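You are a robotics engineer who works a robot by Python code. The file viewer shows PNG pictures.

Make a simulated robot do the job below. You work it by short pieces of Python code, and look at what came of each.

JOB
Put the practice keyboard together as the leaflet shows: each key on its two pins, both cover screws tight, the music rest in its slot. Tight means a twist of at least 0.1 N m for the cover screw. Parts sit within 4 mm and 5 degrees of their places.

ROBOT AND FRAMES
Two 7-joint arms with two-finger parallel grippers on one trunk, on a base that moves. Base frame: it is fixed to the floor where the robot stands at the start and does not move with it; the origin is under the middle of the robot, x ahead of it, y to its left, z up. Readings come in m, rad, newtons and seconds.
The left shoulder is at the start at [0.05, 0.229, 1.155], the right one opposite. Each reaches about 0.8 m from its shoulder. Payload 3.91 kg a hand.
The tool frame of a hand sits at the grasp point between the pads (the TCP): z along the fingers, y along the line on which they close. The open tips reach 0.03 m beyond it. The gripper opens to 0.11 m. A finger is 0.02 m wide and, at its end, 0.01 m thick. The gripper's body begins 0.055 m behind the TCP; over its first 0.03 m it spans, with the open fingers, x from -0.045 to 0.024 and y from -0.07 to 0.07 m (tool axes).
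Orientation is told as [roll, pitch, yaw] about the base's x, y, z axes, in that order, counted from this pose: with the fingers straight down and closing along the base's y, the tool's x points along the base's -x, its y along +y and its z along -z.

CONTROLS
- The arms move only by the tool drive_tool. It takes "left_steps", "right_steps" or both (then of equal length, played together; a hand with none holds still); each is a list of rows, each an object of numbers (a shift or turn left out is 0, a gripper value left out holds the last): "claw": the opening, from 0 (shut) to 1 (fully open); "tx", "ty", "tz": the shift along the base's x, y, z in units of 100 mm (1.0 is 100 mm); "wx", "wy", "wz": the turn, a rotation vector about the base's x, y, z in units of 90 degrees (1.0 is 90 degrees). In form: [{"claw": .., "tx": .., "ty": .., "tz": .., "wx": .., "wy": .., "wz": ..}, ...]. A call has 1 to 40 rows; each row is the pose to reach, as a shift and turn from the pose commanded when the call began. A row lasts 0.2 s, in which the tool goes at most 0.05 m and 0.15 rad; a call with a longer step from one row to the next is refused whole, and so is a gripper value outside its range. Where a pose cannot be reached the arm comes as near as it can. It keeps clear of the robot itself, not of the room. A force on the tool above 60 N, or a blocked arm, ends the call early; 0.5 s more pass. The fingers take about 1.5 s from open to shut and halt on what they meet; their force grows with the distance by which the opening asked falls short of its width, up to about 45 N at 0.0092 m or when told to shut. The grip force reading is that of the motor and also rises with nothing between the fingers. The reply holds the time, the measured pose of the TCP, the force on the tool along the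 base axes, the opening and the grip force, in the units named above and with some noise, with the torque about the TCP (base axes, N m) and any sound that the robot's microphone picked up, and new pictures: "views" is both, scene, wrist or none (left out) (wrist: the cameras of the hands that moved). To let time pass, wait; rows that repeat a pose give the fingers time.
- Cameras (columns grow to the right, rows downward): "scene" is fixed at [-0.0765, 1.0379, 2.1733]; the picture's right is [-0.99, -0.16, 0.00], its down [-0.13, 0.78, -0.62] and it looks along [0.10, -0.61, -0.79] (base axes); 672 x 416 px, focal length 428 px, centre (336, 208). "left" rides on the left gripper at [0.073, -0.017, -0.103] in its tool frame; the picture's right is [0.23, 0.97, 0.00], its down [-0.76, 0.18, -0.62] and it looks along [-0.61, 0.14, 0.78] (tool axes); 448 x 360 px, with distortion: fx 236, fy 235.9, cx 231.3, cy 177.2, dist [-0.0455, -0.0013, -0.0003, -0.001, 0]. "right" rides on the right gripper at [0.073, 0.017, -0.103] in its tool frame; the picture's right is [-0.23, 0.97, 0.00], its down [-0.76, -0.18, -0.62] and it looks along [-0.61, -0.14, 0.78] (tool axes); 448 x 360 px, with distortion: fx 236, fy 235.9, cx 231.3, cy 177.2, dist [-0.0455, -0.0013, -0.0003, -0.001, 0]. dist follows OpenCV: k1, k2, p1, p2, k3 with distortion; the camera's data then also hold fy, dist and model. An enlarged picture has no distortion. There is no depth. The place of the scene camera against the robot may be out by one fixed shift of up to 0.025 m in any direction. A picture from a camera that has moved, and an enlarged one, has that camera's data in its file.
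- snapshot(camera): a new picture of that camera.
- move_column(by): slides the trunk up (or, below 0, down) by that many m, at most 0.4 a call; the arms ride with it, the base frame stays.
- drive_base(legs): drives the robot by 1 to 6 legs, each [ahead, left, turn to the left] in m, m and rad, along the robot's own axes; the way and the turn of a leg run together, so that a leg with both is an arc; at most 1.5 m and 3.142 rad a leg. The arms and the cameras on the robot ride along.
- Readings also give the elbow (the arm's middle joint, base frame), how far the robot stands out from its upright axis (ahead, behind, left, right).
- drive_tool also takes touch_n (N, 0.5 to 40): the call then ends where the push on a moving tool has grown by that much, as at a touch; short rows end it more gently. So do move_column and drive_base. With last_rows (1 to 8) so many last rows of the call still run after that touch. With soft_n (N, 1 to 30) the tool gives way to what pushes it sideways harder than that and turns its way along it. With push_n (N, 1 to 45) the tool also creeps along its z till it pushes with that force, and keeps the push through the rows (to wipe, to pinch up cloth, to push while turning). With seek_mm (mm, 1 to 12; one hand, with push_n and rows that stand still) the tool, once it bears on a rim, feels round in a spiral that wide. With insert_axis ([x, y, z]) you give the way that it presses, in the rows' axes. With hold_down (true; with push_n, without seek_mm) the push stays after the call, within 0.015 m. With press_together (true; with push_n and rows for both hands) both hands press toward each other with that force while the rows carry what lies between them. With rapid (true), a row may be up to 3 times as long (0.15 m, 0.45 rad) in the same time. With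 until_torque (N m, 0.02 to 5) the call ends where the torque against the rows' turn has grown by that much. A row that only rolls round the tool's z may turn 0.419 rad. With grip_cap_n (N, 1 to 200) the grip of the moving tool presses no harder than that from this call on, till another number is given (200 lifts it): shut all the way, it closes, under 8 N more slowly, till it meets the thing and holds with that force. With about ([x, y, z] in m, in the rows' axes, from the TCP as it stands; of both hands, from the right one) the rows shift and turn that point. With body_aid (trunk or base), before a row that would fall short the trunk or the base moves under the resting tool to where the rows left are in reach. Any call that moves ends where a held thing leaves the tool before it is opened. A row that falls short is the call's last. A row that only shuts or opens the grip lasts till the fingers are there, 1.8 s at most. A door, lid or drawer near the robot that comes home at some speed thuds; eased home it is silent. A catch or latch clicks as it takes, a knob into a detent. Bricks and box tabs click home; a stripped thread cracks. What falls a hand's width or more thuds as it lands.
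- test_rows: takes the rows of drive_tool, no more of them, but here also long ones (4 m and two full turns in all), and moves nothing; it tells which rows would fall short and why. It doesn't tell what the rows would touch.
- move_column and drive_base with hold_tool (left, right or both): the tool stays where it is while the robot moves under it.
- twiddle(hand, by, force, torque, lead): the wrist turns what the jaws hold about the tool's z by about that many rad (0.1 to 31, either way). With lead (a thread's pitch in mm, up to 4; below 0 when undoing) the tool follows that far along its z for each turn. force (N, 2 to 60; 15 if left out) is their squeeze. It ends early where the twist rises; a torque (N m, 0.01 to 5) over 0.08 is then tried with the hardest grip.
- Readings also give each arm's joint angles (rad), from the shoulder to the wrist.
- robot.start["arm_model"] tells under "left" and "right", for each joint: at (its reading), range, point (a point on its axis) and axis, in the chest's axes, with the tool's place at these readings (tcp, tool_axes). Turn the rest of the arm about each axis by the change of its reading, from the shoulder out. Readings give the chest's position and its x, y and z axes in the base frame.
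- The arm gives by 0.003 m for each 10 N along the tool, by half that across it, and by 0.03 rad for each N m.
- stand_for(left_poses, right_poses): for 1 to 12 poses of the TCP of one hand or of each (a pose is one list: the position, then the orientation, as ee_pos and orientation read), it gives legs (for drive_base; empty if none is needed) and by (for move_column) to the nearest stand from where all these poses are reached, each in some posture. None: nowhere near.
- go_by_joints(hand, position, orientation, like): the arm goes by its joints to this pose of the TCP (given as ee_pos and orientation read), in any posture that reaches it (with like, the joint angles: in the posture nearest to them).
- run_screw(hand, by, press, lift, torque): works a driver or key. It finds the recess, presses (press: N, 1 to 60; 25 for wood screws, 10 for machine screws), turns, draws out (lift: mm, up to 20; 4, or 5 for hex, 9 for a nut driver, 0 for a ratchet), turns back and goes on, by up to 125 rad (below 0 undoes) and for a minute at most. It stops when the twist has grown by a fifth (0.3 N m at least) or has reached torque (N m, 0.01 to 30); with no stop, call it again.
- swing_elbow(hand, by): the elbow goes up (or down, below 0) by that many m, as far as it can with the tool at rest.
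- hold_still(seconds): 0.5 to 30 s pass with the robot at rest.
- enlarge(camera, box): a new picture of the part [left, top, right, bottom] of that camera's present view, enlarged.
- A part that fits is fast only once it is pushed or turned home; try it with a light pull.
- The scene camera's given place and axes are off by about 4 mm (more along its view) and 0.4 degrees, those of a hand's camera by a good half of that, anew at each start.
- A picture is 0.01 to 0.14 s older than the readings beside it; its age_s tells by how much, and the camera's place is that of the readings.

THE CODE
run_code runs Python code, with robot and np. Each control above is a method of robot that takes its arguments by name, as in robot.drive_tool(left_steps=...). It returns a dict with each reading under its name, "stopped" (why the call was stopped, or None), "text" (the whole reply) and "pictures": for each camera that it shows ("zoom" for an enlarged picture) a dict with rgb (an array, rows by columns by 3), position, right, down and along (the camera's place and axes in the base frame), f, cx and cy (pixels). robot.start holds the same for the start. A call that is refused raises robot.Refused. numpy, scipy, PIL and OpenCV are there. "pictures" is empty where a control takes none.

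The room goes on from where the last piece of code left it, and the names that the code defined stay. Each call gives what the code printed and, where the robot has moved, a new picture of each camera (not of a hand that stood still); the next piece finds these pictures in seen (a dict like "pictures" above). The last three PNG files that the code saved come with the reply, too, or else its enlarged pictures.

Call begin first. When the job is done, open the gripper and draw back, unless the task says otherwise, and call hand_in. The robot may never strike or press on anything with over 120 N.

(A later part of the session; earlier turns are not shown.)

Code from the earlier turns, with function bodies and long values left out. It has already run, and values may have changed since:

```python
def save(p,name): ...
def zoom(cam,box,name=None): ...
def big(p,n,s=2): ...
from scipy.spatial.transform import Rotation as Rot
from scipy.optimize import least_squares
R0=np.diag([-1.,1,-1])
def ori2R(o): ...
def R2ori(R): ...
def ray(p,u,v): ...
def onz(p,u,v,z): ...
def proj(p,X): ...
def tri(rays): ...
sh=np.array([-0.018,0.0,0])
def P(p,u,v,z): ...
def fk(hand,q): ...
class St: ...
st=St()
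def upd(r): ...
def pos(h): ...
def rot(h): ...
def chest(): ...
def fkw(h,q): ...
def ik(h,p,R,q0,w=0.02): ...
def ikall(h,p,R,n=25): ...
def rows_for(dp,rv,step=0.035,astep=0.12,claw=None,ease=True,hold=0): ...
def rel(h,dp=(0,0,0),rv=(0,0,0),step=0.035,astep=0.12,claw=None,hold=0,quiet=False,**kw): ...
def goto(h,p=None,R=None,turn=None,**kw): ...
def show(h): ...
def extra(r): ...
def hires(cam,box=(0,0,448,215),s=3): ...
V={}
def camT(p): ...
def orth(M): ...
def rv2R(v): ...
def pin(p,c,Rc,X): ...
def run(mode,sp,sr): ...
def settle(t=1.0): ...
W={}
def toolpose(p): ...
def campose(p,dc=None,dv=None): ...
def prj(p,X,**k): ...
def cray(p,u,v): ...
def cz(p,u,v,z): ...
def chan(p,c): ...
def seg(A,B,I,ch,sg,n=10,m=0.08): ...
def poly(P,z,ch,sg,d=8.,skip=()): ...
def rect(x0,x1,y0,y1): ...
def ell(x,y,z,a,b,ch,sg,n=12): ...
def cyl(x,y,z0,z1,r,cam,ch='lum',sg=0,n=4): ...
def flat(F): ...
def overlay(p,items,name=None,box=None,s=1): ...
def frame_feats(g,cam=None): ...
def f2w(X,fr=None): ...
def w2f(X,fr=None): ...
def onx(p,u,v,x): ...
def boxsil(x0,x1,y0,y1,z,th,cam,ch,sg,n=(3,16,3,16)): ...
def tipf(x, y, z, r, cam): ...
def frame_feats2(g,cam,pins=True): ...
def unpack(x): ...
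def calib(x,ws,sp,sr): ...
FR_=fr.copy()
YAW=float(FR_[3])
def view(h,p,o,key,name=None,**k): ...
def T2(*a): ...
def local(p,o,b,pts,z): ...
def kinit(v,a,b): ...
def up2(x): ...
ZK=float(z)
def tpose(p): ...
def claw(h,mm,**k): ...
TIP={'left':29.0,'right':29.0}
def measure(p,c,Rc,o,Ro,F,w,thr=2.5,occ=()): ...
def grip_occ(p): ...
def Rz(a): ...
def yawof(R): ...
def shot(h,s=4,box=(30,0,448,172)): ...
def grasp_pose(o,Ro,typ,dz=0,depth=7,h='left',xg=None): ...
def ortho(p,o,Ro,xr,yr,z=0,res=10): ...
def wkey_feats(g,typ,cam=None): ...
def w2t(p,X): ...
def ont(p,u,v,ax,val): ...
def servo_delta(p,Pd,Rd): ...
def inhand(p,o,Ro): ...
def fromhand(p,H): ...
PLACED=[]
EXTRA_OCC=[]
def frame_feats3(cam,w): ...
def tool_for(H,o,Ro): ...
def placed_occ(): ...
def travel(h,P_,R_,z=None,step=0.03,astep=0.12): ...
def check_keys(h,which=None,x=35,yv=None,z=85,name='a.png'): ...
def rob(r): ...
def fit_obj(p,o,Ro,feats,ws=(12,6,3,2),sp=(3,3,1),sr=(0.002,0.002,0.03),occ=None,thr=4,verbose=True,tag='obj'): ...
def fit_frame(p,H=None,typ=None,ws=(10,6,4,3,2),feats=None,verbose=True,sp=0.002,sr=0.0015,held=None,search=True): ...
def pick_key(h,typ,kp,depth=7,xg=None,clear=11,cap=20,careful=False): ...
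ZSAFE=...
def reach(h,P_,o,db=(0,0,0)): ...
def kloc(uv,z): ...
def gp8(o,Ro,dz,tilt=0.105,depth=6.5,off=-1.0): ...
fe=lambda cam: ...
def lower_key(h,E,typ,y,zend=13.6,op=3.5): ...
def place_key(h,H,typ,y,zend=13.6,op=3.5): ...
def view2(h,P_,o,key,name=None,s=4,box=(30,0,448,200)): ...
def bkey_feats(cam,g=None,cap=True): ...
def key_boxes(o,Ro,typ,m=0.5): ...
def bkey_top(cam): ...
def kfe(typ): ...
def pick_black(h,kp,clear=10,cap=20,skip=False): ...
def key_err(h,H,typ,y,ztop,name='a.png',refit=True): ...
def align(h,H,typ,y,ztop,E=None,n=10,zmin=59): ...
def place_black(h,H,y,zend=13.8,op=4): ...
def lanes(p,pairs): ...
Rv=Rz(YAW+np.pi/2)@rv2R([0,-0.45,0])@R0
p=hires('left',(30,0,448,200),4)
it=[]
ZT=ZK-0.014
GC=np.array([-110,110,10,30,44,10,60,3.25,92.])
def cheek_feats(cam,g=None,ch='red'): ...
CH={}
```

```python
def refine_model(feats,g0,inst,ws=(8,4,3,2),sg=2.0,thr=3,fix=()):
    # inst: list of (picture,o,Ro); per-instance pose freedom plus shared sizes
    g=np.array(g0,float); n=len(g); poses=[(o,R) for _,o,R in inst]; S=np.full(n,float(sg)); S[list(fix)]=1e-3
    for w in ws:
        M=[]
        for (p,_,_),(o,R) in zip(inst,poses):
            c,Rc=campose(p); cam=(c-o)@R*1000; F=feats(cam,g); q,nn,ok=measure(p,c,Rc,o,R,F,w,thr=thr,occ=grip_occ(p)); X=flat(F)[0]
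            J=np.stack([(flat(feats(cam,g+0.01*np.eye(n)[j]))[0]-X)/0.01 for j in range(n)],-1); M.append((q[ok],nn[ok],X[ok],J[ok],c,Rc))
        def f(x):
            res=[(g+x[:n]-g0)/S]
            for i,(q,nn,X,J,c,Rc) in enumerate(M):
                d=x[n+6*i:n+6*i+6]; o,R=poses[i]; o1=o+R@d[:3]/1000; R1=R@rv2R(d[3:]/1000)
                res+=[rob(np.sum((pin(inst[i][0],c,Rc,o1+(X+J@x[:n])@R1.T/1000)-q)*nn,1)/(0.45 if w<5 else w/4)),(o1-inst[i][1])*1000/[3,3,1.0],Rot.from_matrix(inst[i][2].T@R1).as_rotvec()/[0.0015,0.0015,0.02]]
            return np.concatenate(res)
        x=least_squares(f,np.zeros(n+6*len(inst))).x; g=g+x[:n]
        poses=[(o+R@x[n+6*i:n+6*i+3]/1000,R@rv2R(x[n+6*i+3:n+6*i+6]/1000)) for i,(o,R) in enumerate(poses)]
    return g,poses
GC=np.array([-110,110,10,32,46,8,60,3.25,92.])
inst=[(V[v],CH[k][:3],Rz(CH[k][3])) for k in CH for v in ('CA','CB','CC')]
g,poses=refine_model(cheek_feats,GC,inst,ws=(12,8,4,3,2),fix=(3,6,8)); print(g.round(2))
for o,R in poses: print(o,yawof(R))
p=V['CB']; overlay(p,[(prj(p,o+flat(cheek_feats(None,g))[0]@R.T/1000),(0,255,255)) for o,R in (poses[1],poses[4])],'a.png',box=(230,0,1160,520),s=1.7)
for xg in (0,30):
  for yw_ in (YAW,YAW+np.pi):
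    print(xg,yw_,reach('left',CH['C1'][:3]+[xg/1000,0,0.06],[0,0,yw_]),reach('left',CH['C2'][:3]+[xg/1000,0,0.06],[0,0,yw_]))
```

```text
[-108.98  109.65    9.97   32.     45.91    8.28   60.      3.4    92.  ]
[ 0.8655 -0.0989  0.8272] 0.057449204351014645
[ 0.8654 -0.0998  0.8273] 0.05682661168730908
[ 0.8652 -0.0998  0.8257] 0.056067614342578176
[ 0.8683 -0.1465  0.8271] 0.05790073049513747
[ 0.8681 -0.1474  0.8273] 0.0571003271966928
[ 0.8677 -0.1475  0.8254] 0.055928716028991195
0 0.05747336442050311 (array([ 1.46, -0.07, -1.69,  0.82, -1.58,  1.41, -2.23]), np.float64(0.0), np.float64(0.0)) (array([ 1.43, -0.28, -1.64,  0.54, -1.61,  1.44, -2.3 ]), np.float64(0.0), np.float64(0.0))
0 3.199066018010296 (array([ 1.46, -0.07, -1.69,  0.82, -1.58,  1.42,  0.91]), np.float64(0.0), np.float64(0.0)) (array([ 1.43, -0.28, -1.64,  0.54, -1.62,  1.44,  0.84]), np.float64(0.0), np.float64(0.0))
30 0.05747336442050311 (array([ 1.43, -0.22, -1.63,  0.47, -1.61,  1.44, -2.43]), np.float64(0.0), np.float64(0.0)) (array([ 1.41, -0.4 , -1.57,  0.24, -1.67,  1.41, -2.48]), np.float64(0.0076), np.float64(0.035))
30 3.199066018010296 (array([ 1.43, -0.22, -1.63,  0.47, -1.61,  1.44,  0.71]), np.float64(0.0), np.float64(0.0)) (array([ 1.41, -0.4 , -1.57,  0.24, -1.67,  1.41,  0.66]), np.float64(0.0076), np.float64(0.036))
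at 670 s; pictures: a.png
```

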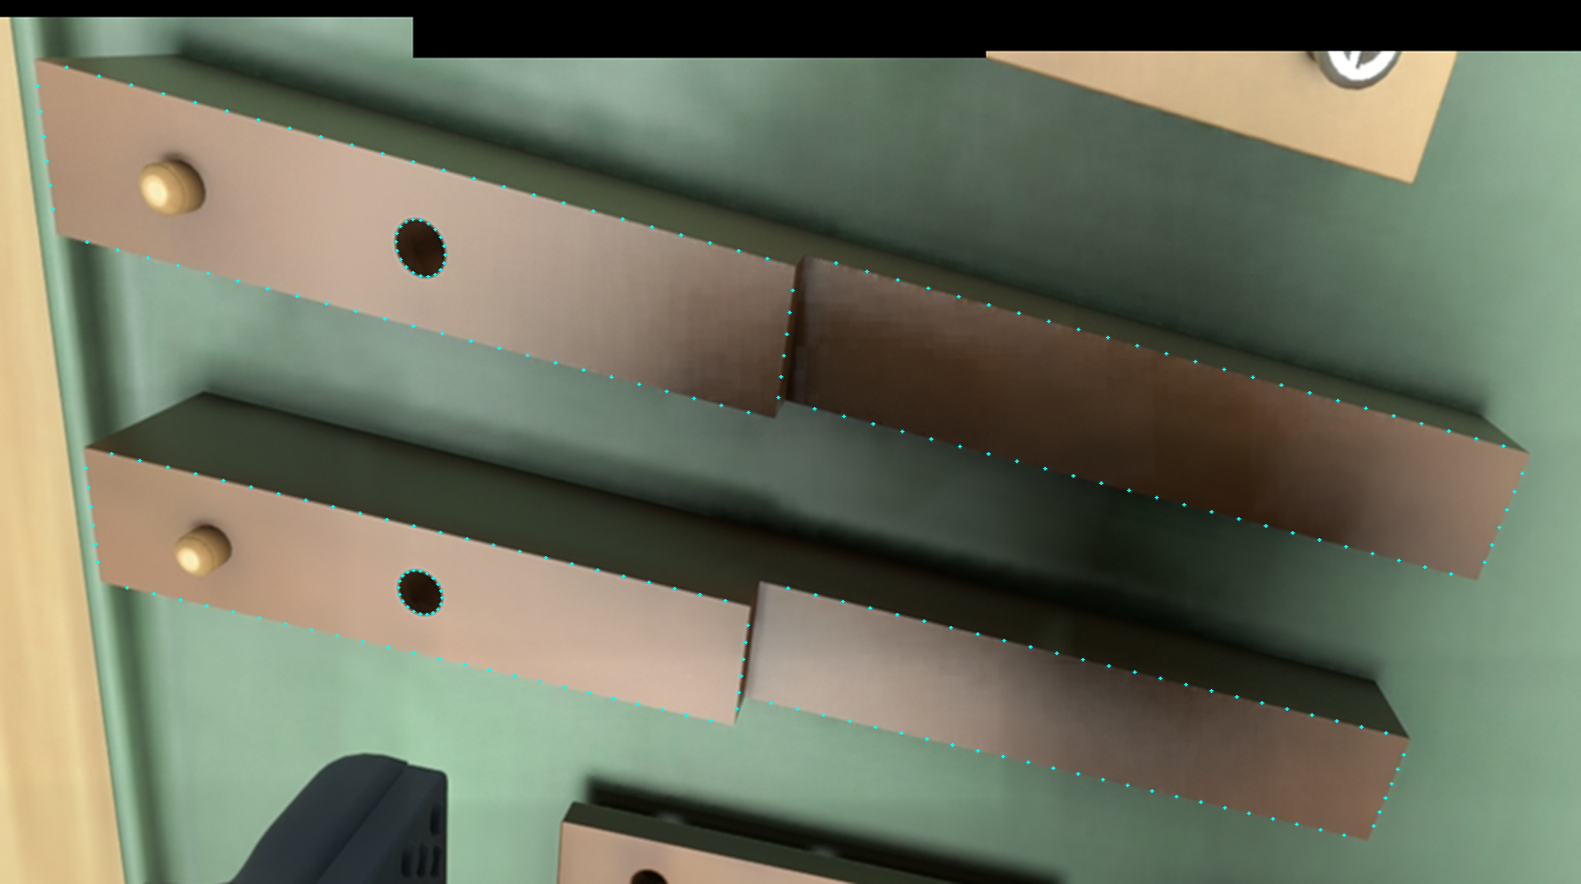

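```python
GC=np.array([-110,110,9.98,32,46,8.1,60,3.4,92.])
CH['C1']=np.array([0.8654,-0.0995,ZT,0.0572]); CH['C2']=np.array([0.868,-0.147,ZT,0.0572])
def onf(p,u,v,ax,val):
    o,d=cray(p,u,v); a=w2f(o); b=w2f(o+d)-a; return (a+b*(val-a[ax])/b[ax]).round(1)
ps=V['side']
print('wall',onf(ps,227,103,0,110),onf(ps,285,10,2,0),onf(ps,250,110,1,-94),onf(ps,227,103,1,-94))
print('slip',onf(ps,1432,358,1,-94),onf(ps,1416,308,2,0),onf(ps,1402,305,2,0))
print('wall top',onf(W['L4'],511,38,2,45),onf(W['L4'],508,53,2,45),onf(W['L4'],1041,188,2,45),onf(W['L4'],1034,201,2,45))
print('dowel',onf(ps,784,108,1,-105),onf(ps,1283,246,1,-105),onf(ps,764,80,1,-105),onf(ps,810,85,1,-105))
print('leaflet',cz(V['CB'],110,208,0.824),cz(V['FC'],237,175,0.824))
sc=robot.start['pictures']['scene']
c1=cz(V['CB'],110,208,0.824); print(onz(sc,116.5,165,0.824)-c1)
for z in (0.98,1.0,1.02,1.04): print(z,onz(sc,52.5,113.5,z)+sh,onz(sc,105,53.5,z)+sh)
goto('left',[0.76,-0.05,1.02])
r=upd(robot.drive_base(legs=[[0.03,-0.08,0]],touch_n=8)); extra(r); print(r['robot x, y, heading'],r['chest position'])
```

```text
wall [110.  -92.6  28.7] [111.4 -91.5   0. ] [105.4 -94.   30.9] [108.8 -94.   30.6]
slip [-109.   -94.    14.9] [-109.3  -93.7    0. ] [-106.1  -93.5    0. ]
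wall top [110.6  89.4  45. ] [106.8  90.1  45. ] [110.9 -86.1  45. ] [106.8 -85.9  45. ]
dowel [  24.6 -105.    12.1] [ -68.3 -105.    11.6] [  28.7 -105.     5.9] [  21.  -105.     3.7]
leaflet [ 1.0453 -0.0879  0.824 ] [ 1.0453 -0.0892  0.824 ]
[ 0.0269  0.0035 -0.    ]
0.98 [ 1.335  -0.1947  0.98  ] [ 1.3354 -0.6545  0.98  ]
1.0 [ 1.311 -0.174  1.   ] [ 1.3114 -0.6262  1.    ]
1.02 [ 1.2871 -0.1533  1.02  ] [ 1.2875 -0.5978  1.02  ]
1.04 [ 1.2631 -0.1327  1.04  ] [ 1.2635 -0.5694  1.04  ]
[0.3431, -0.1718, 0.047] [0.3442, -0.1722, 1.1644]
at 674 s; pictures: scene, right, left
```

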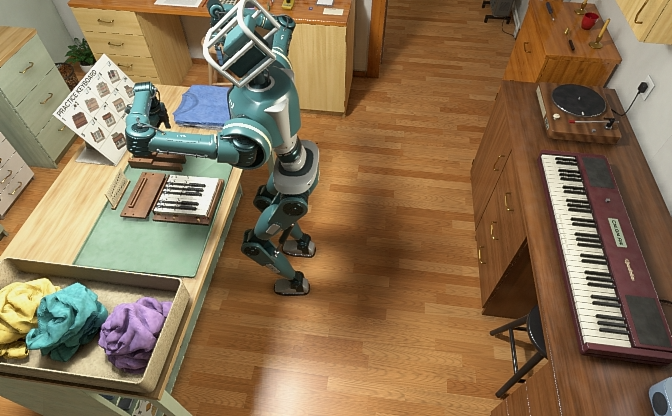

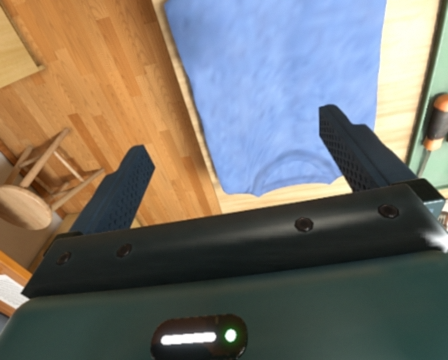

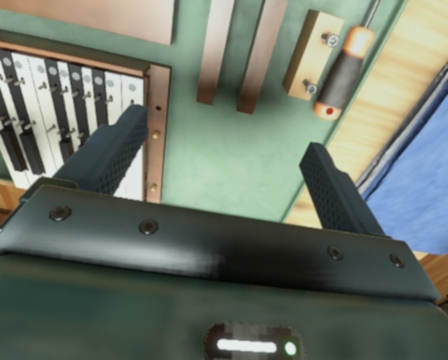

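```python
def pick_obj(h,o,Ro,feats,Gp,Rg,op,cap,fitkw={},hover=(55,None),lift=0.08,nmin=35):
    # Gp: fingertip point in the object's frame (mm); Rg: tool axes in the object's frame
    gp=lambda dz:(o+Ro@np.array(Gp)/1000+[0,0,dz/1000]-Ro@Rg[:,2]*TIP[h]/1000,Ro@Rg)
    kw=dict(ws=(20,12,6,3,2),sp=(3,3,1.0),thr=3); kw.update(fitkw)
    claw(h,op,grip_cap_n=cap); travel(h,*gp(hover[0]),z=max(ZSAFE,gp(hover[0])[0][2]+0.02))
    p=shot(h); o,Ro=fit_obj(p,o,Ro,feats,**kw); overlay(p,[(p['pts_obj'],(0,255,255))],'a.png'); assert p['q_obj'][0]>nmin
    r=rel(h,*servo_delta(p,*gp(hover[1])),step=0.005,touch_n=5); assert not r['stopped']
    p=shot(h); o,Ro=fit_obj(p,o,Rz(yawof(Ro)),feats,**kw); overlay(p,[(p['pts_obj'],(0,255,255))],'a.png')
    dp,rv=servo_delta(p,*gp(0)); print('last move',dp*1000,rv*1000); assert np.linalg.norm(dp[:2])<0.003 and p['q_obj'][0]>nmin and abs(dp[2]+hover[1]/1000)<0.004
    r=rel(h,dp,rv*0.7,step=0.003,touch_n=4); assert not r['stopped']
    claw(h,0,grip_cap_n=cap); p=shot(h); o,Ro=fit_obj(p,o,Rz(yawof(Ro)),feats,**kw); H=inhand(p,o,Ro); show(h)
    if not lift: return H
    rel(h,[0,0,0.012],step=0.003); rel(h,[0,0,lift-0.012],step=0.012); p=shot(h); show(h)
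    o,Ro=fit_obj(p,*fromhand(p,H),feats,sp=(1,1,0.6),sr=(0.004,0.02,0.01),thr=3); H=inhand(p,o,Ro); print('in hand',H[0]*1000,Rot.from_matrix(H[1]@Rg).as_rotvec()*1000)
    overlay(p,[(p['pts_obj'],(0,255,255))],'a.png'); return H
RG=np.diag([1.,-1,-1])
H=pick_obj('left',CH['C1'][:3],Rz(CH['C1'][3]),lambda cam:cheek_feats(cam),[42,0,32],RG,32,35,hover=(55,22))
```

```text
obj fit n 91 inl 85 med 0.23 d [-0.62  0.34 -1.19  0.07 -0.57 -0.69]
obj fit n 67 inl 59 med 0.24 d [ 1.58  0.75  0.07 -0.11 -0.23  0.32]
last move [  0.9591  -0.5199 -22.1258] [-3.8795  4.1735  3.9943]
obj fit n 37 inl 32 med 0.15 d [-0.08 -1.7   1.58 -0.13 -0.26 10.37]
left pos [0.9074, -0.0973, 0.8852] ori [0.005, -0.002, -3.079] F [-0.4, 0.0, 1.0] M [0.02, -0.05, -0.01] open 0.0191 grip 29.6 q [1.543, 0.134, -1.859, 0.997, -1.428, 1.309, 0.859]
left pos [0.9073, -0.0978, 0.9665] ori [0.005, 0.0, -3.079] F [-0.4, -0.4, -0.5] M [0.0, -0.01, 0.01] open 0.0191 grip 29.7 q [1.676, 0.166, -1.799, 1.052, -1.372, 1.436, 0.876]
obj fit n 49 inl 37 med 0.15 d [ 0.22  0.02 -0.28 -0.31 -4.71 -0.22]
in hand [-41.5287  -0.2308  60.5776] [ 4.151   7.3714 -3.0645]
at 689 s; pictures: scene, left, a.png
```

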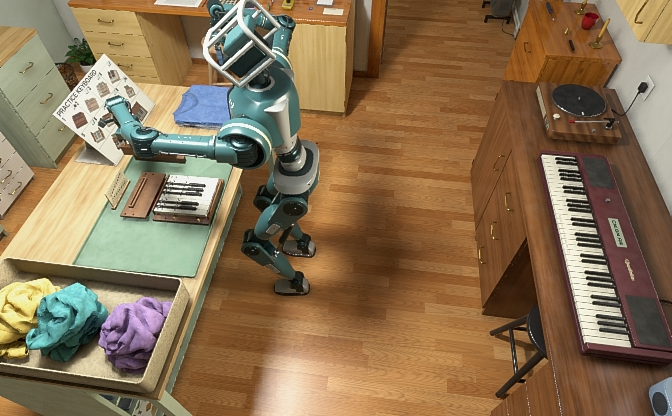

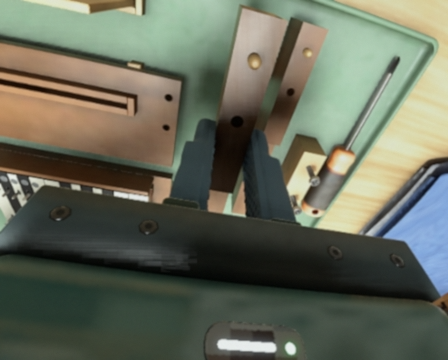

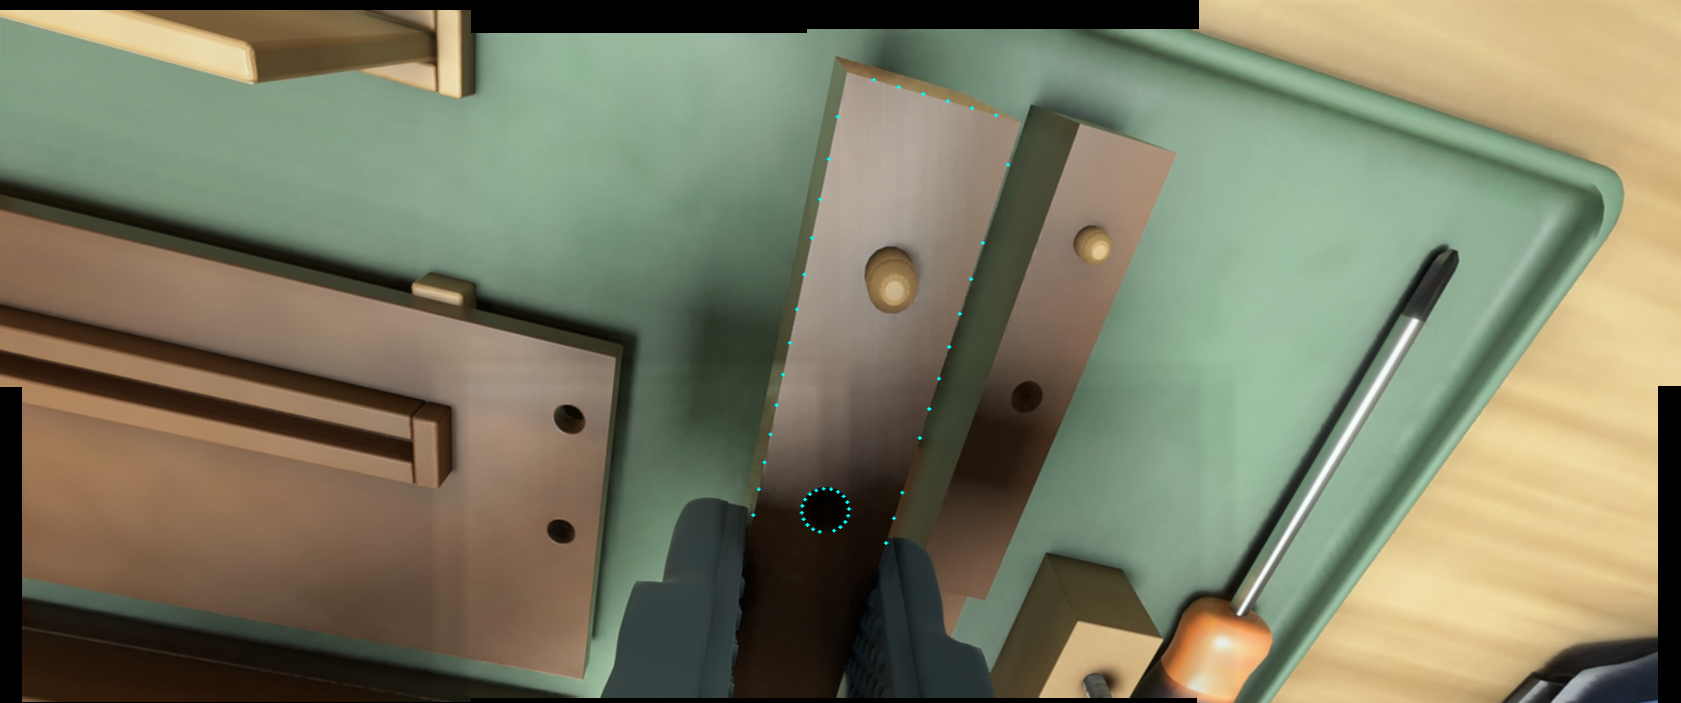

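```python
def cheek_feats2(cam):
    F=cheek_feats(cam)[:-1]+[ell(60,0,46,3.4,3.4,'loglum',-1,24)]
    for s in (1,-1):
        if s*cam[1]>13: F+=[seg([-60,s*9.98,0],[110,s*9.98,0],[0,0,1],'rgb',0,30,0.02)]
    if cam[0]>112: F+=[seg([110,-10,0],[110,10,0],[0,0,1],'rgb',0,8,.1)]
    return F
def cheek_boxes(o,R): return [(o,R,(-111,-10.5,-0.5),(111,10.5,32.5)),(o,R,(7.5,-10.5,0),(111,10.5,46.5))]
def obj_err(h,H,feats,boxes,T,pts,name='a.png',ffeats=None,fitkw={},shotkw={},RT=np.eye(3)):
    p=shot(h,**shotkw); fit_frame(p,H,None,verbose=False,held=boxes,feats=ffeats)
    kw=dict(ws=(5,3,2),sp=(1,1,0.2),sr=(0.002,0.003,0.01),thr=3); kw.update(fitkw)
    o,Ro=fit_obj(p,*fromhand(p,H),feats,verbose=False,**kw); H2=inhand(p,o,Ro)
    Rt=Rz(FR_[3])@RT; err=np.array([w2f(o+Ro@np.array(q)/1000)-(np.array(T)+RT@np.array(q)) for q in pts]); e=Rot.from_matrix(Rz(FR_[3]).T@Ro@RT.T).as_rotvec()
    print('fq',p['fq'][:2],int(p['q_obj'][0]),'err',*[x.round(2) for x in err],'rot',(e*1000).round(1),'slip',((H2[0]-H[0])*1000).round(2),'F',st.r[h+'_ft_force'])
    if name: overlay(p,[(p['pts_frame'],(0,255,255)),(p['pts_obj'],(255,0,0))],name)
    return dict(p=p,H=H2,err=err,e=e,mid=o+Ro@np.mean(pts,0)/1000,o=o,R=Ro)
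def obj_step(h,E,want,g=0.8,rot_thr=(0.008,0.005,0.0046),**kw):
    # want: wished mean error (frame mm)
    rv=-Rz(FR_[3])@(E['e']*np.where(np.abs(E['e'])>rot_thr,0.75,0)); d=np.array(want)-E['err'].mean(0)
    if np.linalg.norm(d[:2])<1.2: d[:2]*=g
    dp=Rz(FR_[3])@d/1000-np.cross(rv,E['mid']-tpose(E['p'])[0])
    return rel(h,dp,rv,step=kw.pop('step',0.003),**kw)
h='left'; p=shot(h); o,Ro=fit_obj(p,*fromhand(p,H),cheek_feats2,ws=(5,3,2),sp=(1,1,0.6),sr=(0.02,0.02,0.01),thr=2); H=inhand(p,o,Ro); print('in hand',H[0]*1000,Rot.from_matrix(H[1]@RG).as_rotvec()*1000)
overlay(p,[(p['pts_obj'],(0,255,255))],'b.png',box=(650,0,1100,700),s=1.6)
goto(h,[0.76,-0.09,0.98],step=0.02)
T=[0,105,0]; DP=[[-70,0,0],[25,0,0]]
travel(h,*tool_for(H,f2w([0,109,52]),Rz(FR_[3])),z=0.98,step=0.02)
E=obj_err(h,H,cheek_feats2,cheek_boxes,T,DP); show(h)
```

```text
obj fit n 75 inl 65 med 0.17 d [-0.31 -0.19  0.26 -4.85  6.36 -0.76]
in hand [-41.8378  -0.0436  60.3157] [-0.7023  1.0144 -2.3037]
fq (155, 201) 75 err [-1.24  6.05 51.55] [-1.24  5.95 51.73] rot [ 7.3 -1.9 -1. ] slip [-0.01  0.04  0.04] F [-0.2, 0.3, -1.1]
left pos [0.6978, 0.1619, 0.9526] ori [-0.008, 0.001, -3.087] F [-0.2, 0.3, -1.1] M [0.0, -0.02, -0.01] open 0.0191 grip 29.5 q [1.862, 1.279, -1.974, 2.133, -1.573, 1.426, 0.841]
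at 696 s; pictures: scene, left, b.png, a.png
```

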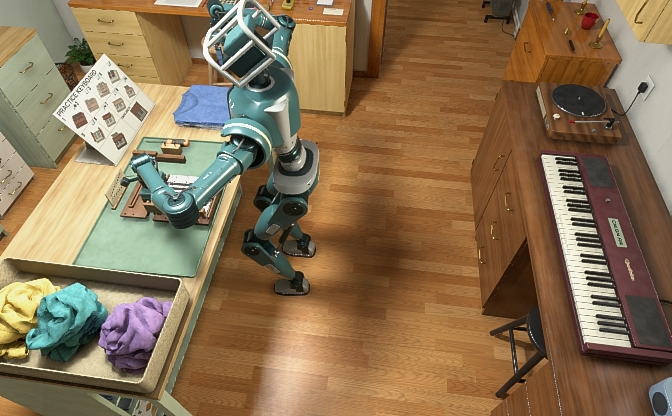

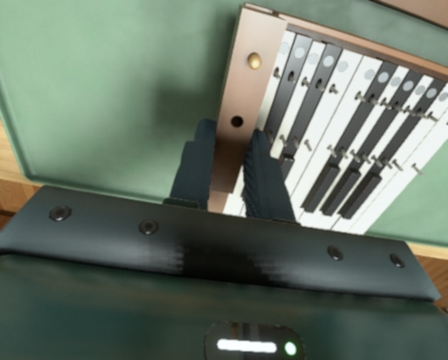

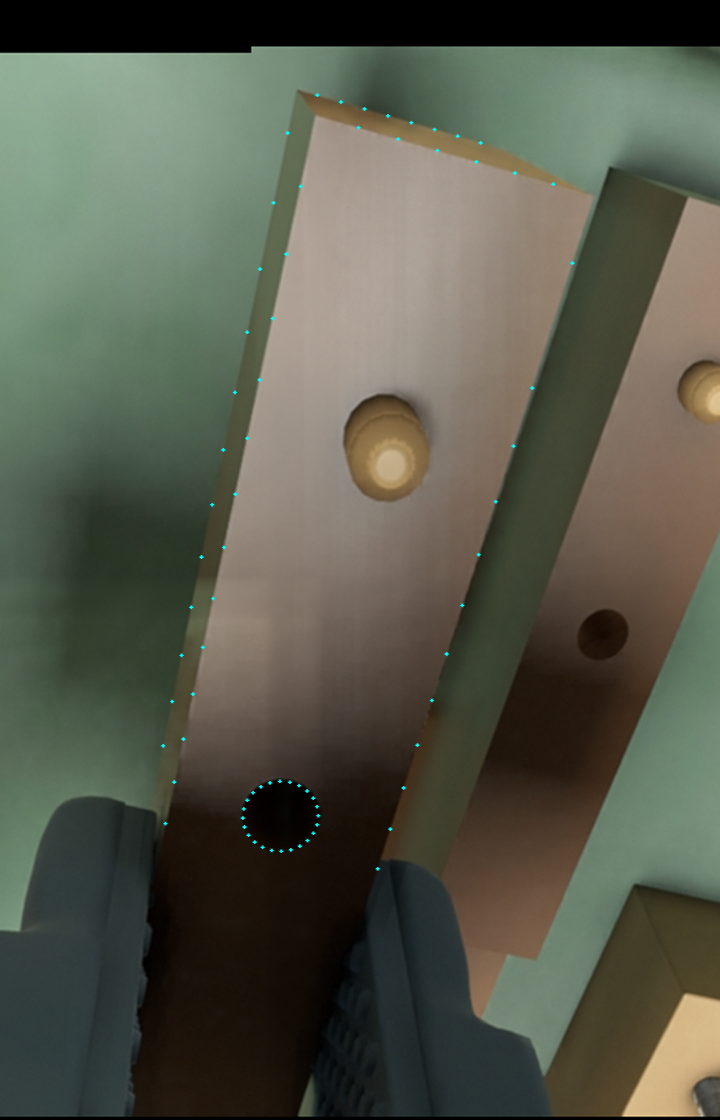

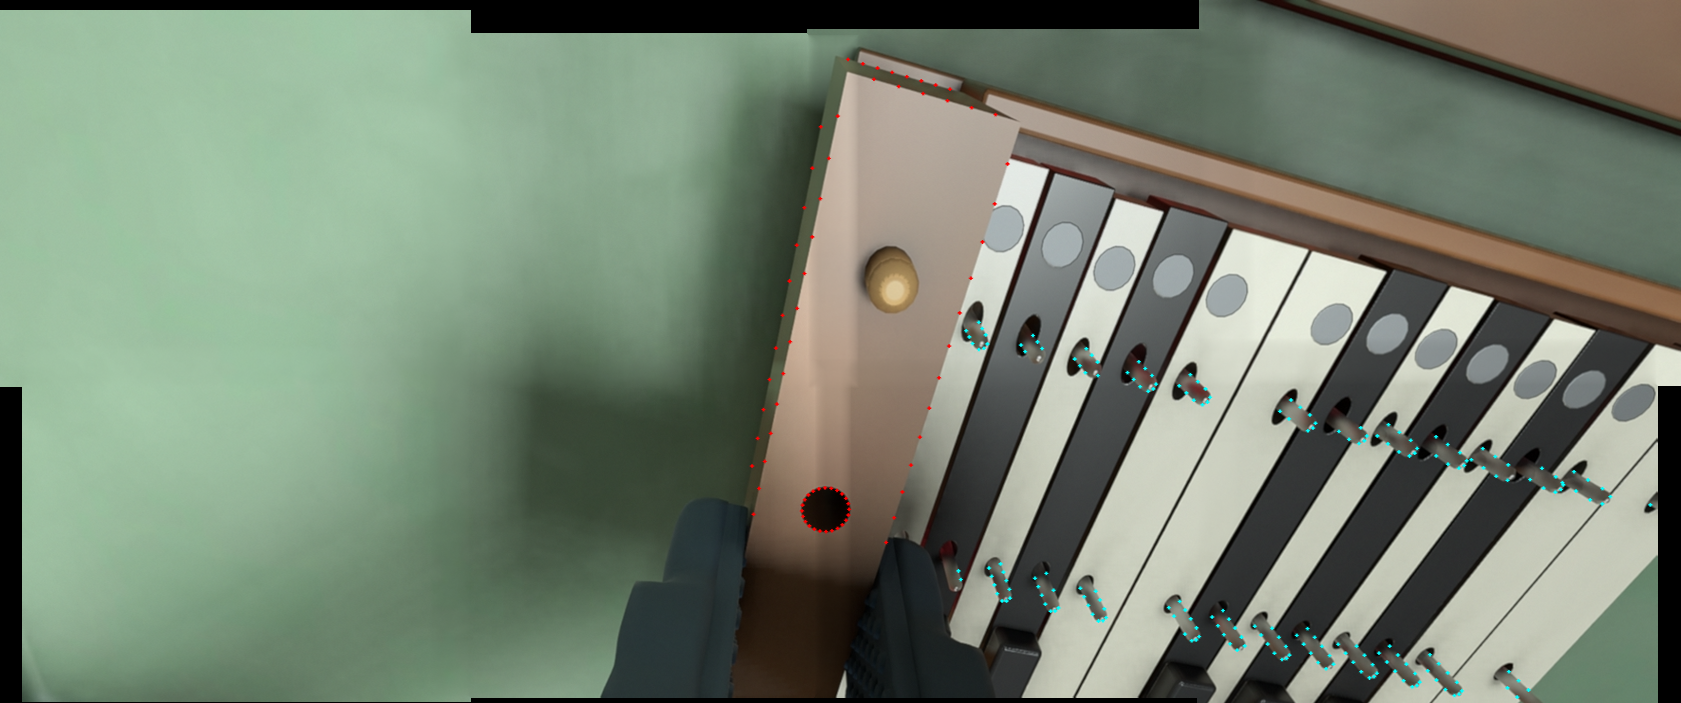

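```python
def seat_cheek(h,H,E,T,sgn):
    r=obj_step(h,E,[0,2.5*sgn,24],step=0.004,touch_n=4); assert not r['stopped']
    E=obj_err(h,E['H'],cheek_feats2,cheek_boxes,T,DP)
    for i in range(9):
        z=E['err'][:,2].mean(); tol=0.35 if i<4 else 0.6
        if z<17 and np.abs(E['err'][:,:2]).max()<tol: break
        r=obj_step(h,E,[0,0,max(14.5,z-3)],touch_n=4); assert not r['stopped']
        E=obj_err(h,E['H'],cheek_feats2,cheek_boxes,T,DP)
    st.E=E
    assert np.abs(E['err'][:,:2]).max()<0.65
    z=E['err'][:,2].mean()
    r=rel(h,[0,0,-(z+2)/1000],step=0.001,touch_n=5,quiet=True); print(r['stopped']); E=obj_err(h,E['H'],cheek_feats2,cheek_boxes,T,DP); st.E=E
    return E
E=seat_cheek(h,H,E,T,1)
```

```text
fq (84, 122) 76 err [ 0.73  2.72 23.98] [ 0.73  2.65 24.45] rot [ 7.  -5.  -0.7] slip [0.19 0.   0.15] F [0.7, 0.3, -0.7]
fq (78, 119) 74 err [-1.21 -0.01 21.48] [-1.21 -0.07 20.88] rot [ 5.6  6.3 -0.6] slip [-0.17 -0.02 -0.1 ] F [-0.4, 0.1, -1.2]
fq (75, 102) 74 err [ 0.18 -0.18 18.02] [ 0.18 -0.24 17.77] rot [ 5.9  2.6 -0.7] slip [0.14 0.01 0.09] F [-0.3, 0.0, -1.1]
fq (59, 95) 68 err [ 0.29 -0.07 15.08] [ 0.29 -0.1  14.91] rot [ 5.1  1.8 -0.3] slip [0.02 0.02 0.06] F [0.3, -0.3, -1.4]
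None
fq (49, 80) 74 err [ 0.46 -0.16 -0.33] [ 0.46 -0.25 -0.43] rot [ 5.1  1.  -1. ] slip [-0.14  0.03 -0.11] F [-0.5, 0.3, 2.1]
at 707 s; pictures: scene, left, a.png
```

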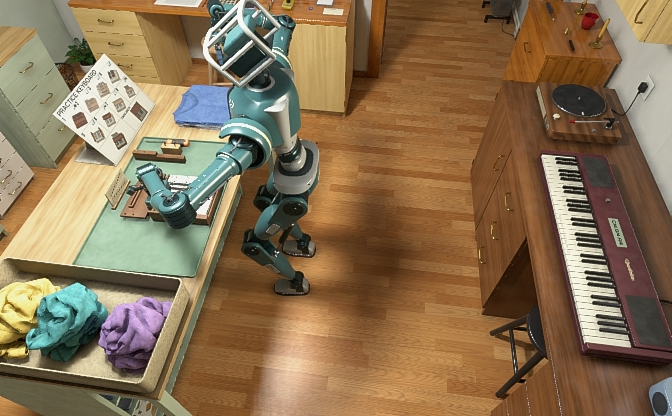

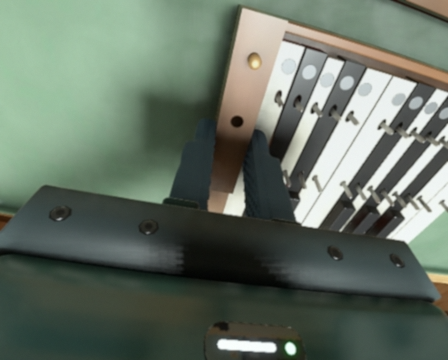

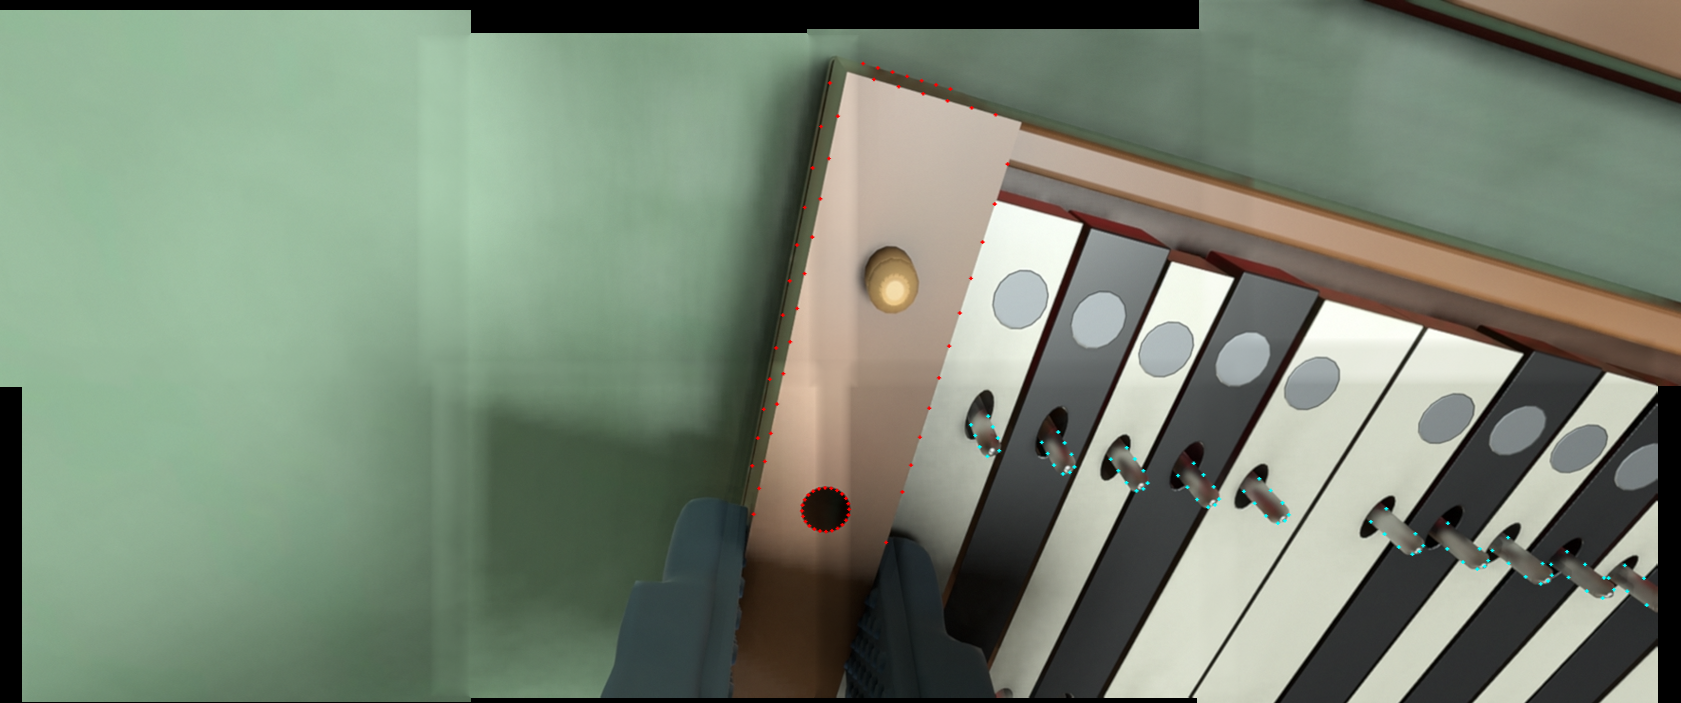

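```python
r=rel(h,[0,0,-0.004],step=0.0007,touch_n=9,quiet=True); extra(r); E=obj_err(h,E['H'],cheek_feats2,cheek_boxes,T,DP,name=None)
rel(h,[0,0,0.001]); claw(h,25); r=rel(h,[0,0,0.04],step=0.006,touch_n=4); assert not r['stopped']
EXTRA_OCC+=cheek_boxes(f2w([0,105,0]),Rz(FR_[3]))
p=shot(h); fit_frame(p); o,Ro=fit_obj(p,f2w([0,105,0]),Rz(FR_[3]),cheek_feats2,ws=(6,3,2),sp=(1,1,1),sr=(0.004,0.004,0.01),thr=2); print(w2f(o))
H=pick_obj('left',CH['C2'][:3],Rz(CH['C2'][3]),lambda cam:cheek_feats(cam),[42,0,32],RG,32,35,hover=(55,22))
p=shot(h); o,Ro=fit_obj(p,*fromhand(p,H),cheek_feats2,ws=(5,3,2),sp=(1,1,0.6),sr=(0.02,0.02,0.01),thr=2); H=inhand(p,o,Ro); print('in hand',H[0]*1000,Rot.from_matrix(H[1]@RG).as_rotvec()*1000)
overlay(p,[(p['pts_obj'],(0,255,255))],'a.png');
```

```text
> left joints allow a turn about the tool's z of: [3.84, -2.094]
  > stopped in row 6 (left hand): the force on the tool changed by as much as was asked; the commanded pose now lies on the row's line, as far along as the tool got
fq (51, 77) 74 err [ 0.45 -0.17 -0.06] [ 0.45 -0.25 -0.29] rot [ 4.6  2.4 -0.8] slip [-0.01  0.01 -0.05] F [-0.7, -0.5, 1.0]
frame fit n 165 inl 122 med 0.4 dv [-0.41  0.12 -0.51  0.45  0.38 -0.18]
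obj fit n 104 inl 100 med 0.16 d [ 0.33  0.12 -0.52  5.02  0.7   0.97]
[  0.3327 105.1205  -0.5167]
obj fit n 94 inl 90 med 0.21 d [-0.07  0.44 -2.05  0.06 -0.56 -0.71]
obj fit n 63 inl 62 med 0.2 d [-0.14 -0.33  1.27 -0.1  -0.49  0.49]
last move [ -1.0954  -0.1728 -22.2423] [-0.3917  1.2011  3.6155]
obj fit n 38 inl 30 med 0.15 d [-0.66  0.64  0.21 -0.18 -0.29  0.72]
left pos [0.9105, -0.146, 0.8852] ori [0.0, 0.001, -3.088] F [0.0, -0.3, 0.5] M [0.0, 0.04, 0.03] open 0.0192 grip 31.5 q [1.522, -0.012, -1.836, 0.853, -1.433, 1.339, 0.86]
left pos [0.91, -0.1455, 0.9659] ori [0.0, 0.002, -3.088] F [0.4, -0.2, -0.8] M [0.0, -0.04, 0.02] open 0.0192 grip 30.3 q [1.656, 0.019, -1.775, 0.915, -1.381, 1.461, 0.881]
obj fit n 51 inl 41 med 0.11 d [ 0.11 -0.04 -0.08 -0.2  -2.52  0.53]
in hand [-41.494    0.0295  60.351 ] [-1.7788  0.3585 -3.3176]
obj fit n 76 inl 68 med 0.15 d [-0.15 -0.1   0.11 -2.92  3.2  -0.55]
in hand [-41.6448   0.1347  60.2403] [-4.7062 -2.8358 -2.7674]
at 729 s; pictures: scene, left, a.png
```

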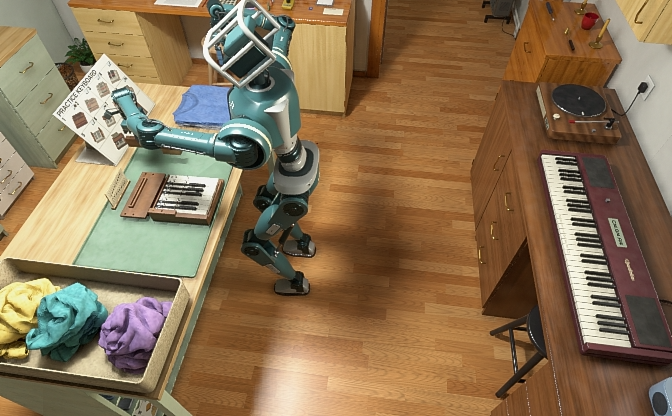

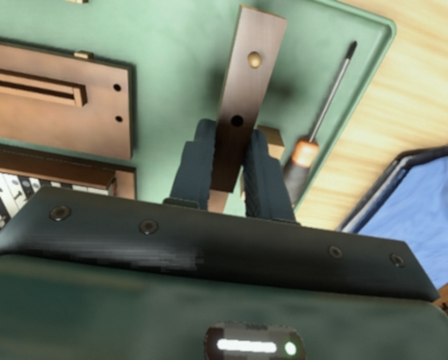

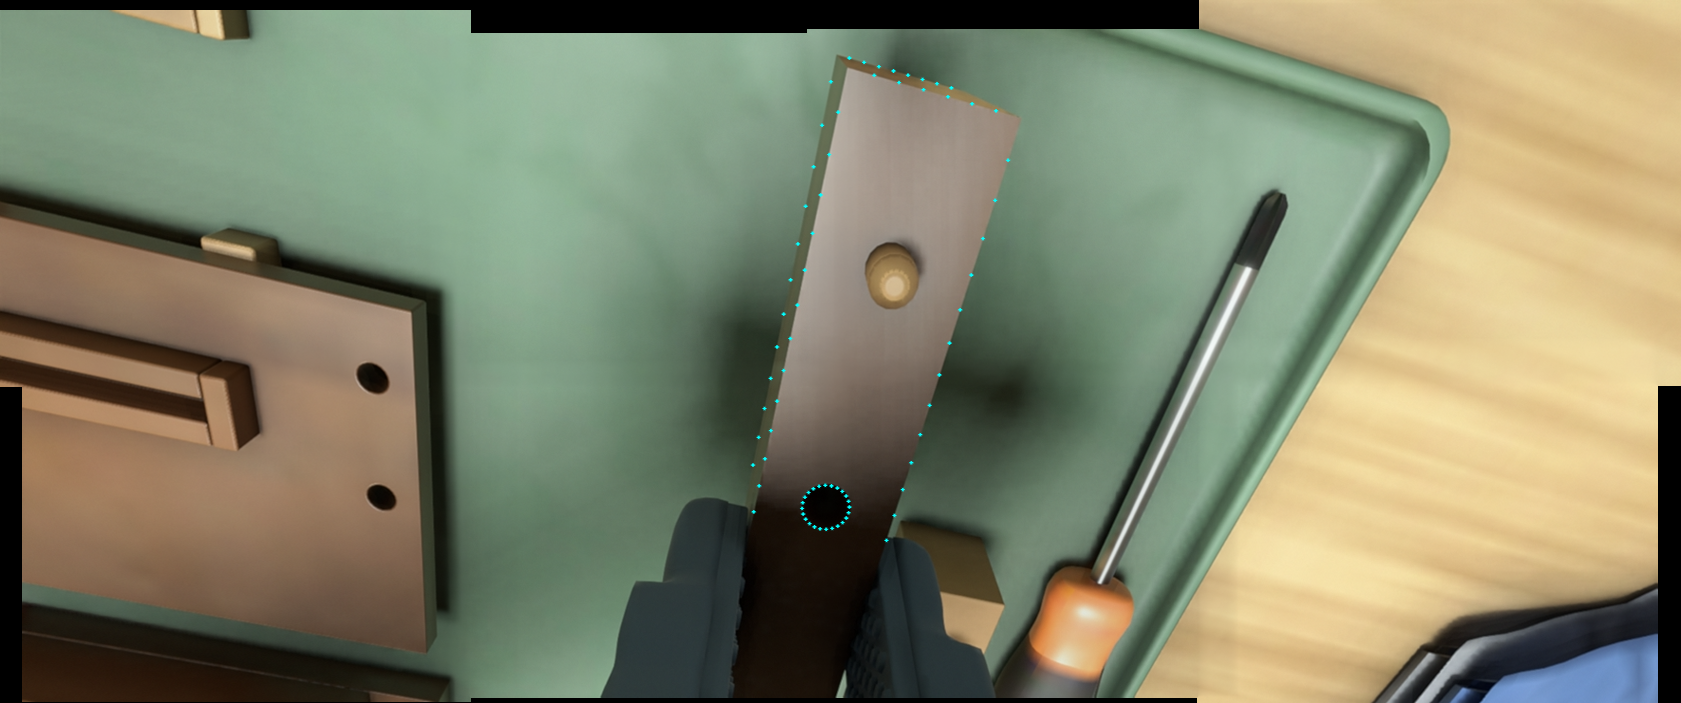

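```python
T=[0,-105,0]
travel(h,*tool_for(H,f2w([0,-110,52]),Rz(FR_[3])),z=0.975,step=0.02)
E=obj_err(h,H,cheek_feats2,cheek_boxes,T,DP)
E=seat_cheek(h,H,E,T,-1)
```

```text
fq (124, 172) 70 err [-0.72 -4.06 50.96] [-0.72 -4.12 50.75] rot [ 5.4  2.2 -0.6] slip [-0.01  0.01  0.09] F [0.1, 0.2, -1.6]
fq (99, 144) 68 err [-0.01 -3.23 24.42] [-0.01 -3.26 24.47] rot [ 6.1 -0.5 -0.2] slip [0.03 0.02 0.04] F [-0.4, -0.2, -1.0]
fq (91, 138) 70 err [-0.07 -0.27 21.37] [-0.07 -0.23 21.47] rot [ 4.6 -1.   0.5] slip [0.04 0.04 0.04] F [1.0, -0.4, -1.2]
fq (93, 140) 71 err [ 0.17 -0.2  17.95] [ 0.17 -0.21 17.93] rot [ 6.2  0.2 -0.1] slip [-0.11 -0.09 -0.11] F [0.9, 0.0, -1.1]
fq (88, 139) 62 err [ 0.5   0.89 15.06] [ 0.5   0.89 15.05] rot [ 7.4  0.1 -0.1] slip [0.06 0.02 0.04] F [-0.1, -0.4, -0.9]
fq (87, 135) 71 err [-0.21 -0.17 14.42] [-0.21 -0.19 14.5 ] rot [ 7.6 -0.8 -0.2] slip [ 0.04 -0.04  0.04] F [0.5, 0.8, -1.0]
None
fq (87, 131) 55 err [ 0.08  0.17 -0.76] [ 0.08  0.1  -0.7 ] rot [ 8.3 -0.6 -0.8] slip [ 0.03 -0.01 -0.01] F [-0.5, 0.0, 1.1]
at 746 s; pictures: scene, left, a.png
```

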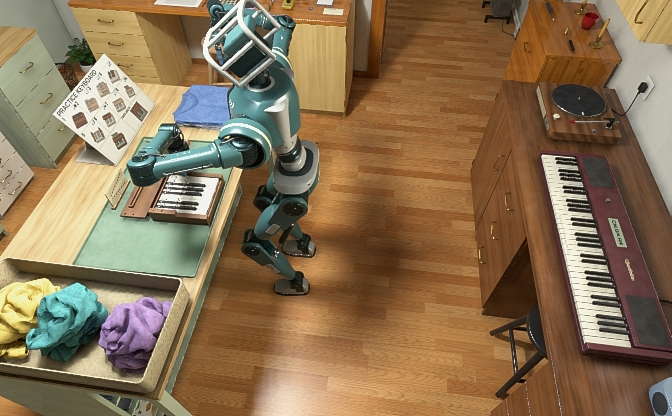

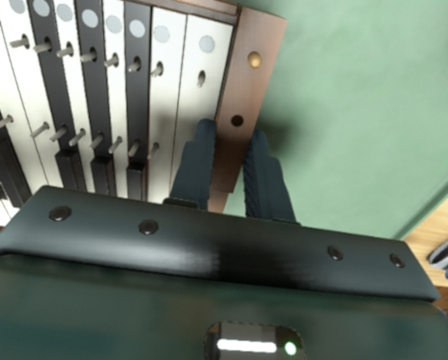

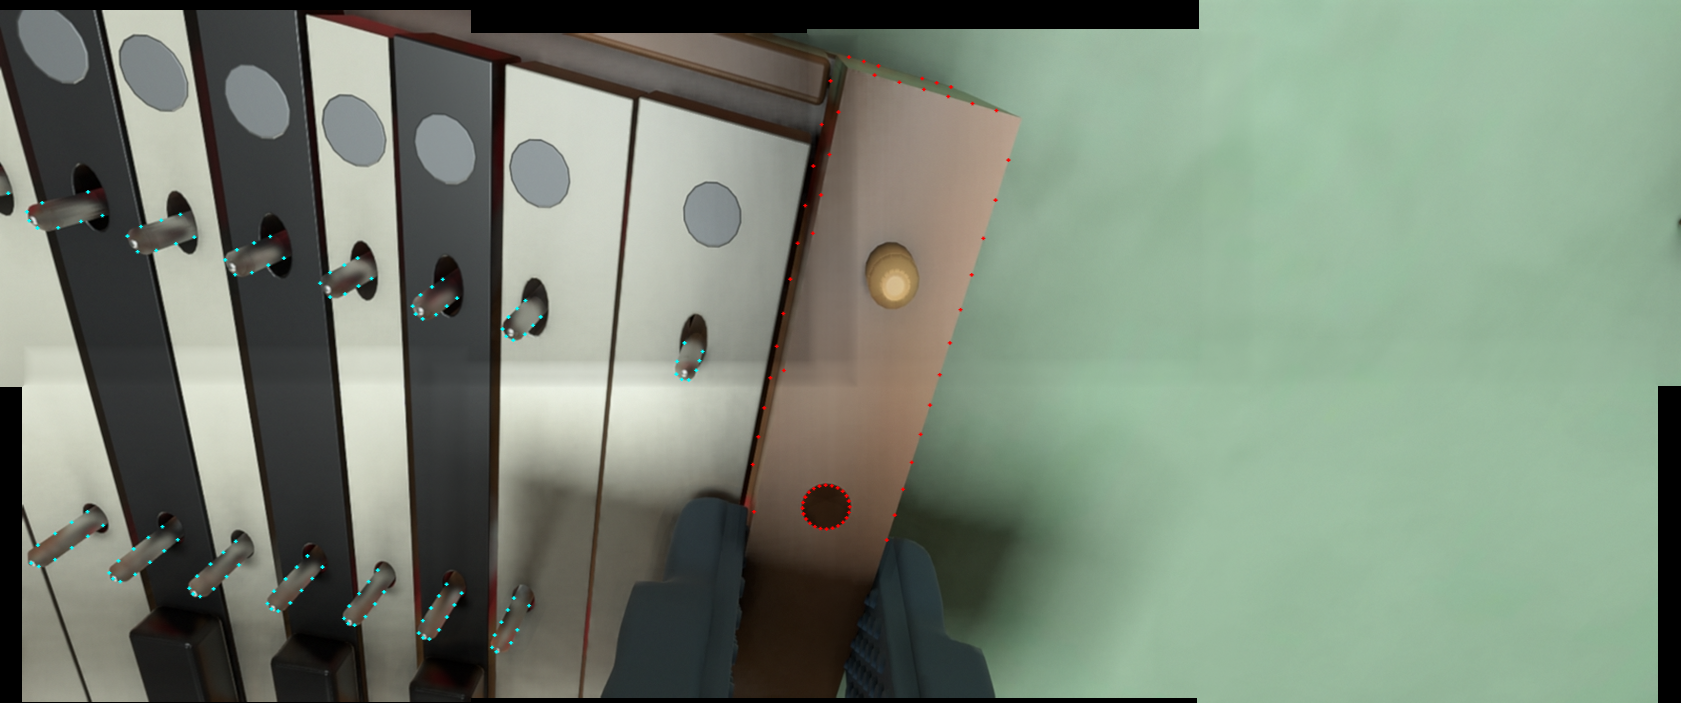

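```python
r=rel(h,[0,0,-0.004],step=0.0007,touch_n=9,quiet=True); extra(r)
rel(h,[0,0,0.001]); claw(h,25); r=rel(h,[0,0,0.04],step=0.006,touch_n=4); assert not r['stopped']
EXTRA_OCC+=cheek_boxes(f2w([0,-105,0]),Rz(FR_[3]))
p=shot(h); fit_frame(p); o,Ro=fit_obj(p,f2w([0,-105,0]),Rz(FR_[3]),cheek_feats2,ws=(6,3,2),sp=(1,1,1),sr=(0.004,0.004,0.01),thr=2); print(w2f(o))
rel(h,[0,0,0.07]); claw(h,110)
view2(h,[0.85,0.05,1.0],[0,0,YAW+np.pi],'DA','a.png'); show(h)
goto(h,[0.84,-0.03,1.02],[0,0,YAW+np.pi/2])
goto(h,[0.85,-0.085,0.935],Rz(YAW+np.pi/2)@rv2R([0,-0.55,0])@R0); settle(); V['DB']=hires(h,(30,0,448,200),4); save(V['DB'],'b.png'); show(h)
```

```text
> left joints allow a turn about the tool's z of: [4.363, -1.571]
  > stopped in row 6 (left hand): the force on the tool changed by as much as was asked; the commanded pose now lies on the row's line, as far along as the tool got
frame fit n 156 inl 106 med 0.4 dv [ 0.49 -0.23 -0.94 -0.04  1.24  1.27]
obj fit n 94 inl 91 med 0.27 d [ 0.04  0.21 -0.69  1.39  0.38  4.34]
[   0.0383 -104.7854   -0.6874]
left pos [0.8491, 0.051, 1.0009] ori [0.002, -0.002, -3.08] F [0.6, 0.3, -0.5] M [-0.01, 0.0, 0.01] open 0.1098 grip 0.1 q [1.782, 0.67, -1.794, 1.531, -1.4, 1.487, 0.85]
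left pos [0.8486, -0.0852, 0.9342] ori [-0.001, -0.544, 1.63] F [0.1, 0.2, 0.2] M [0.01, 0.0, 0.01] open 0.1098 grip 0.1 q [1.662, -0.002, -1.96, 1.152, -1.56, 1.747, -0.449]
at 762 s; pictures: scene, left, a.png, b.png
```

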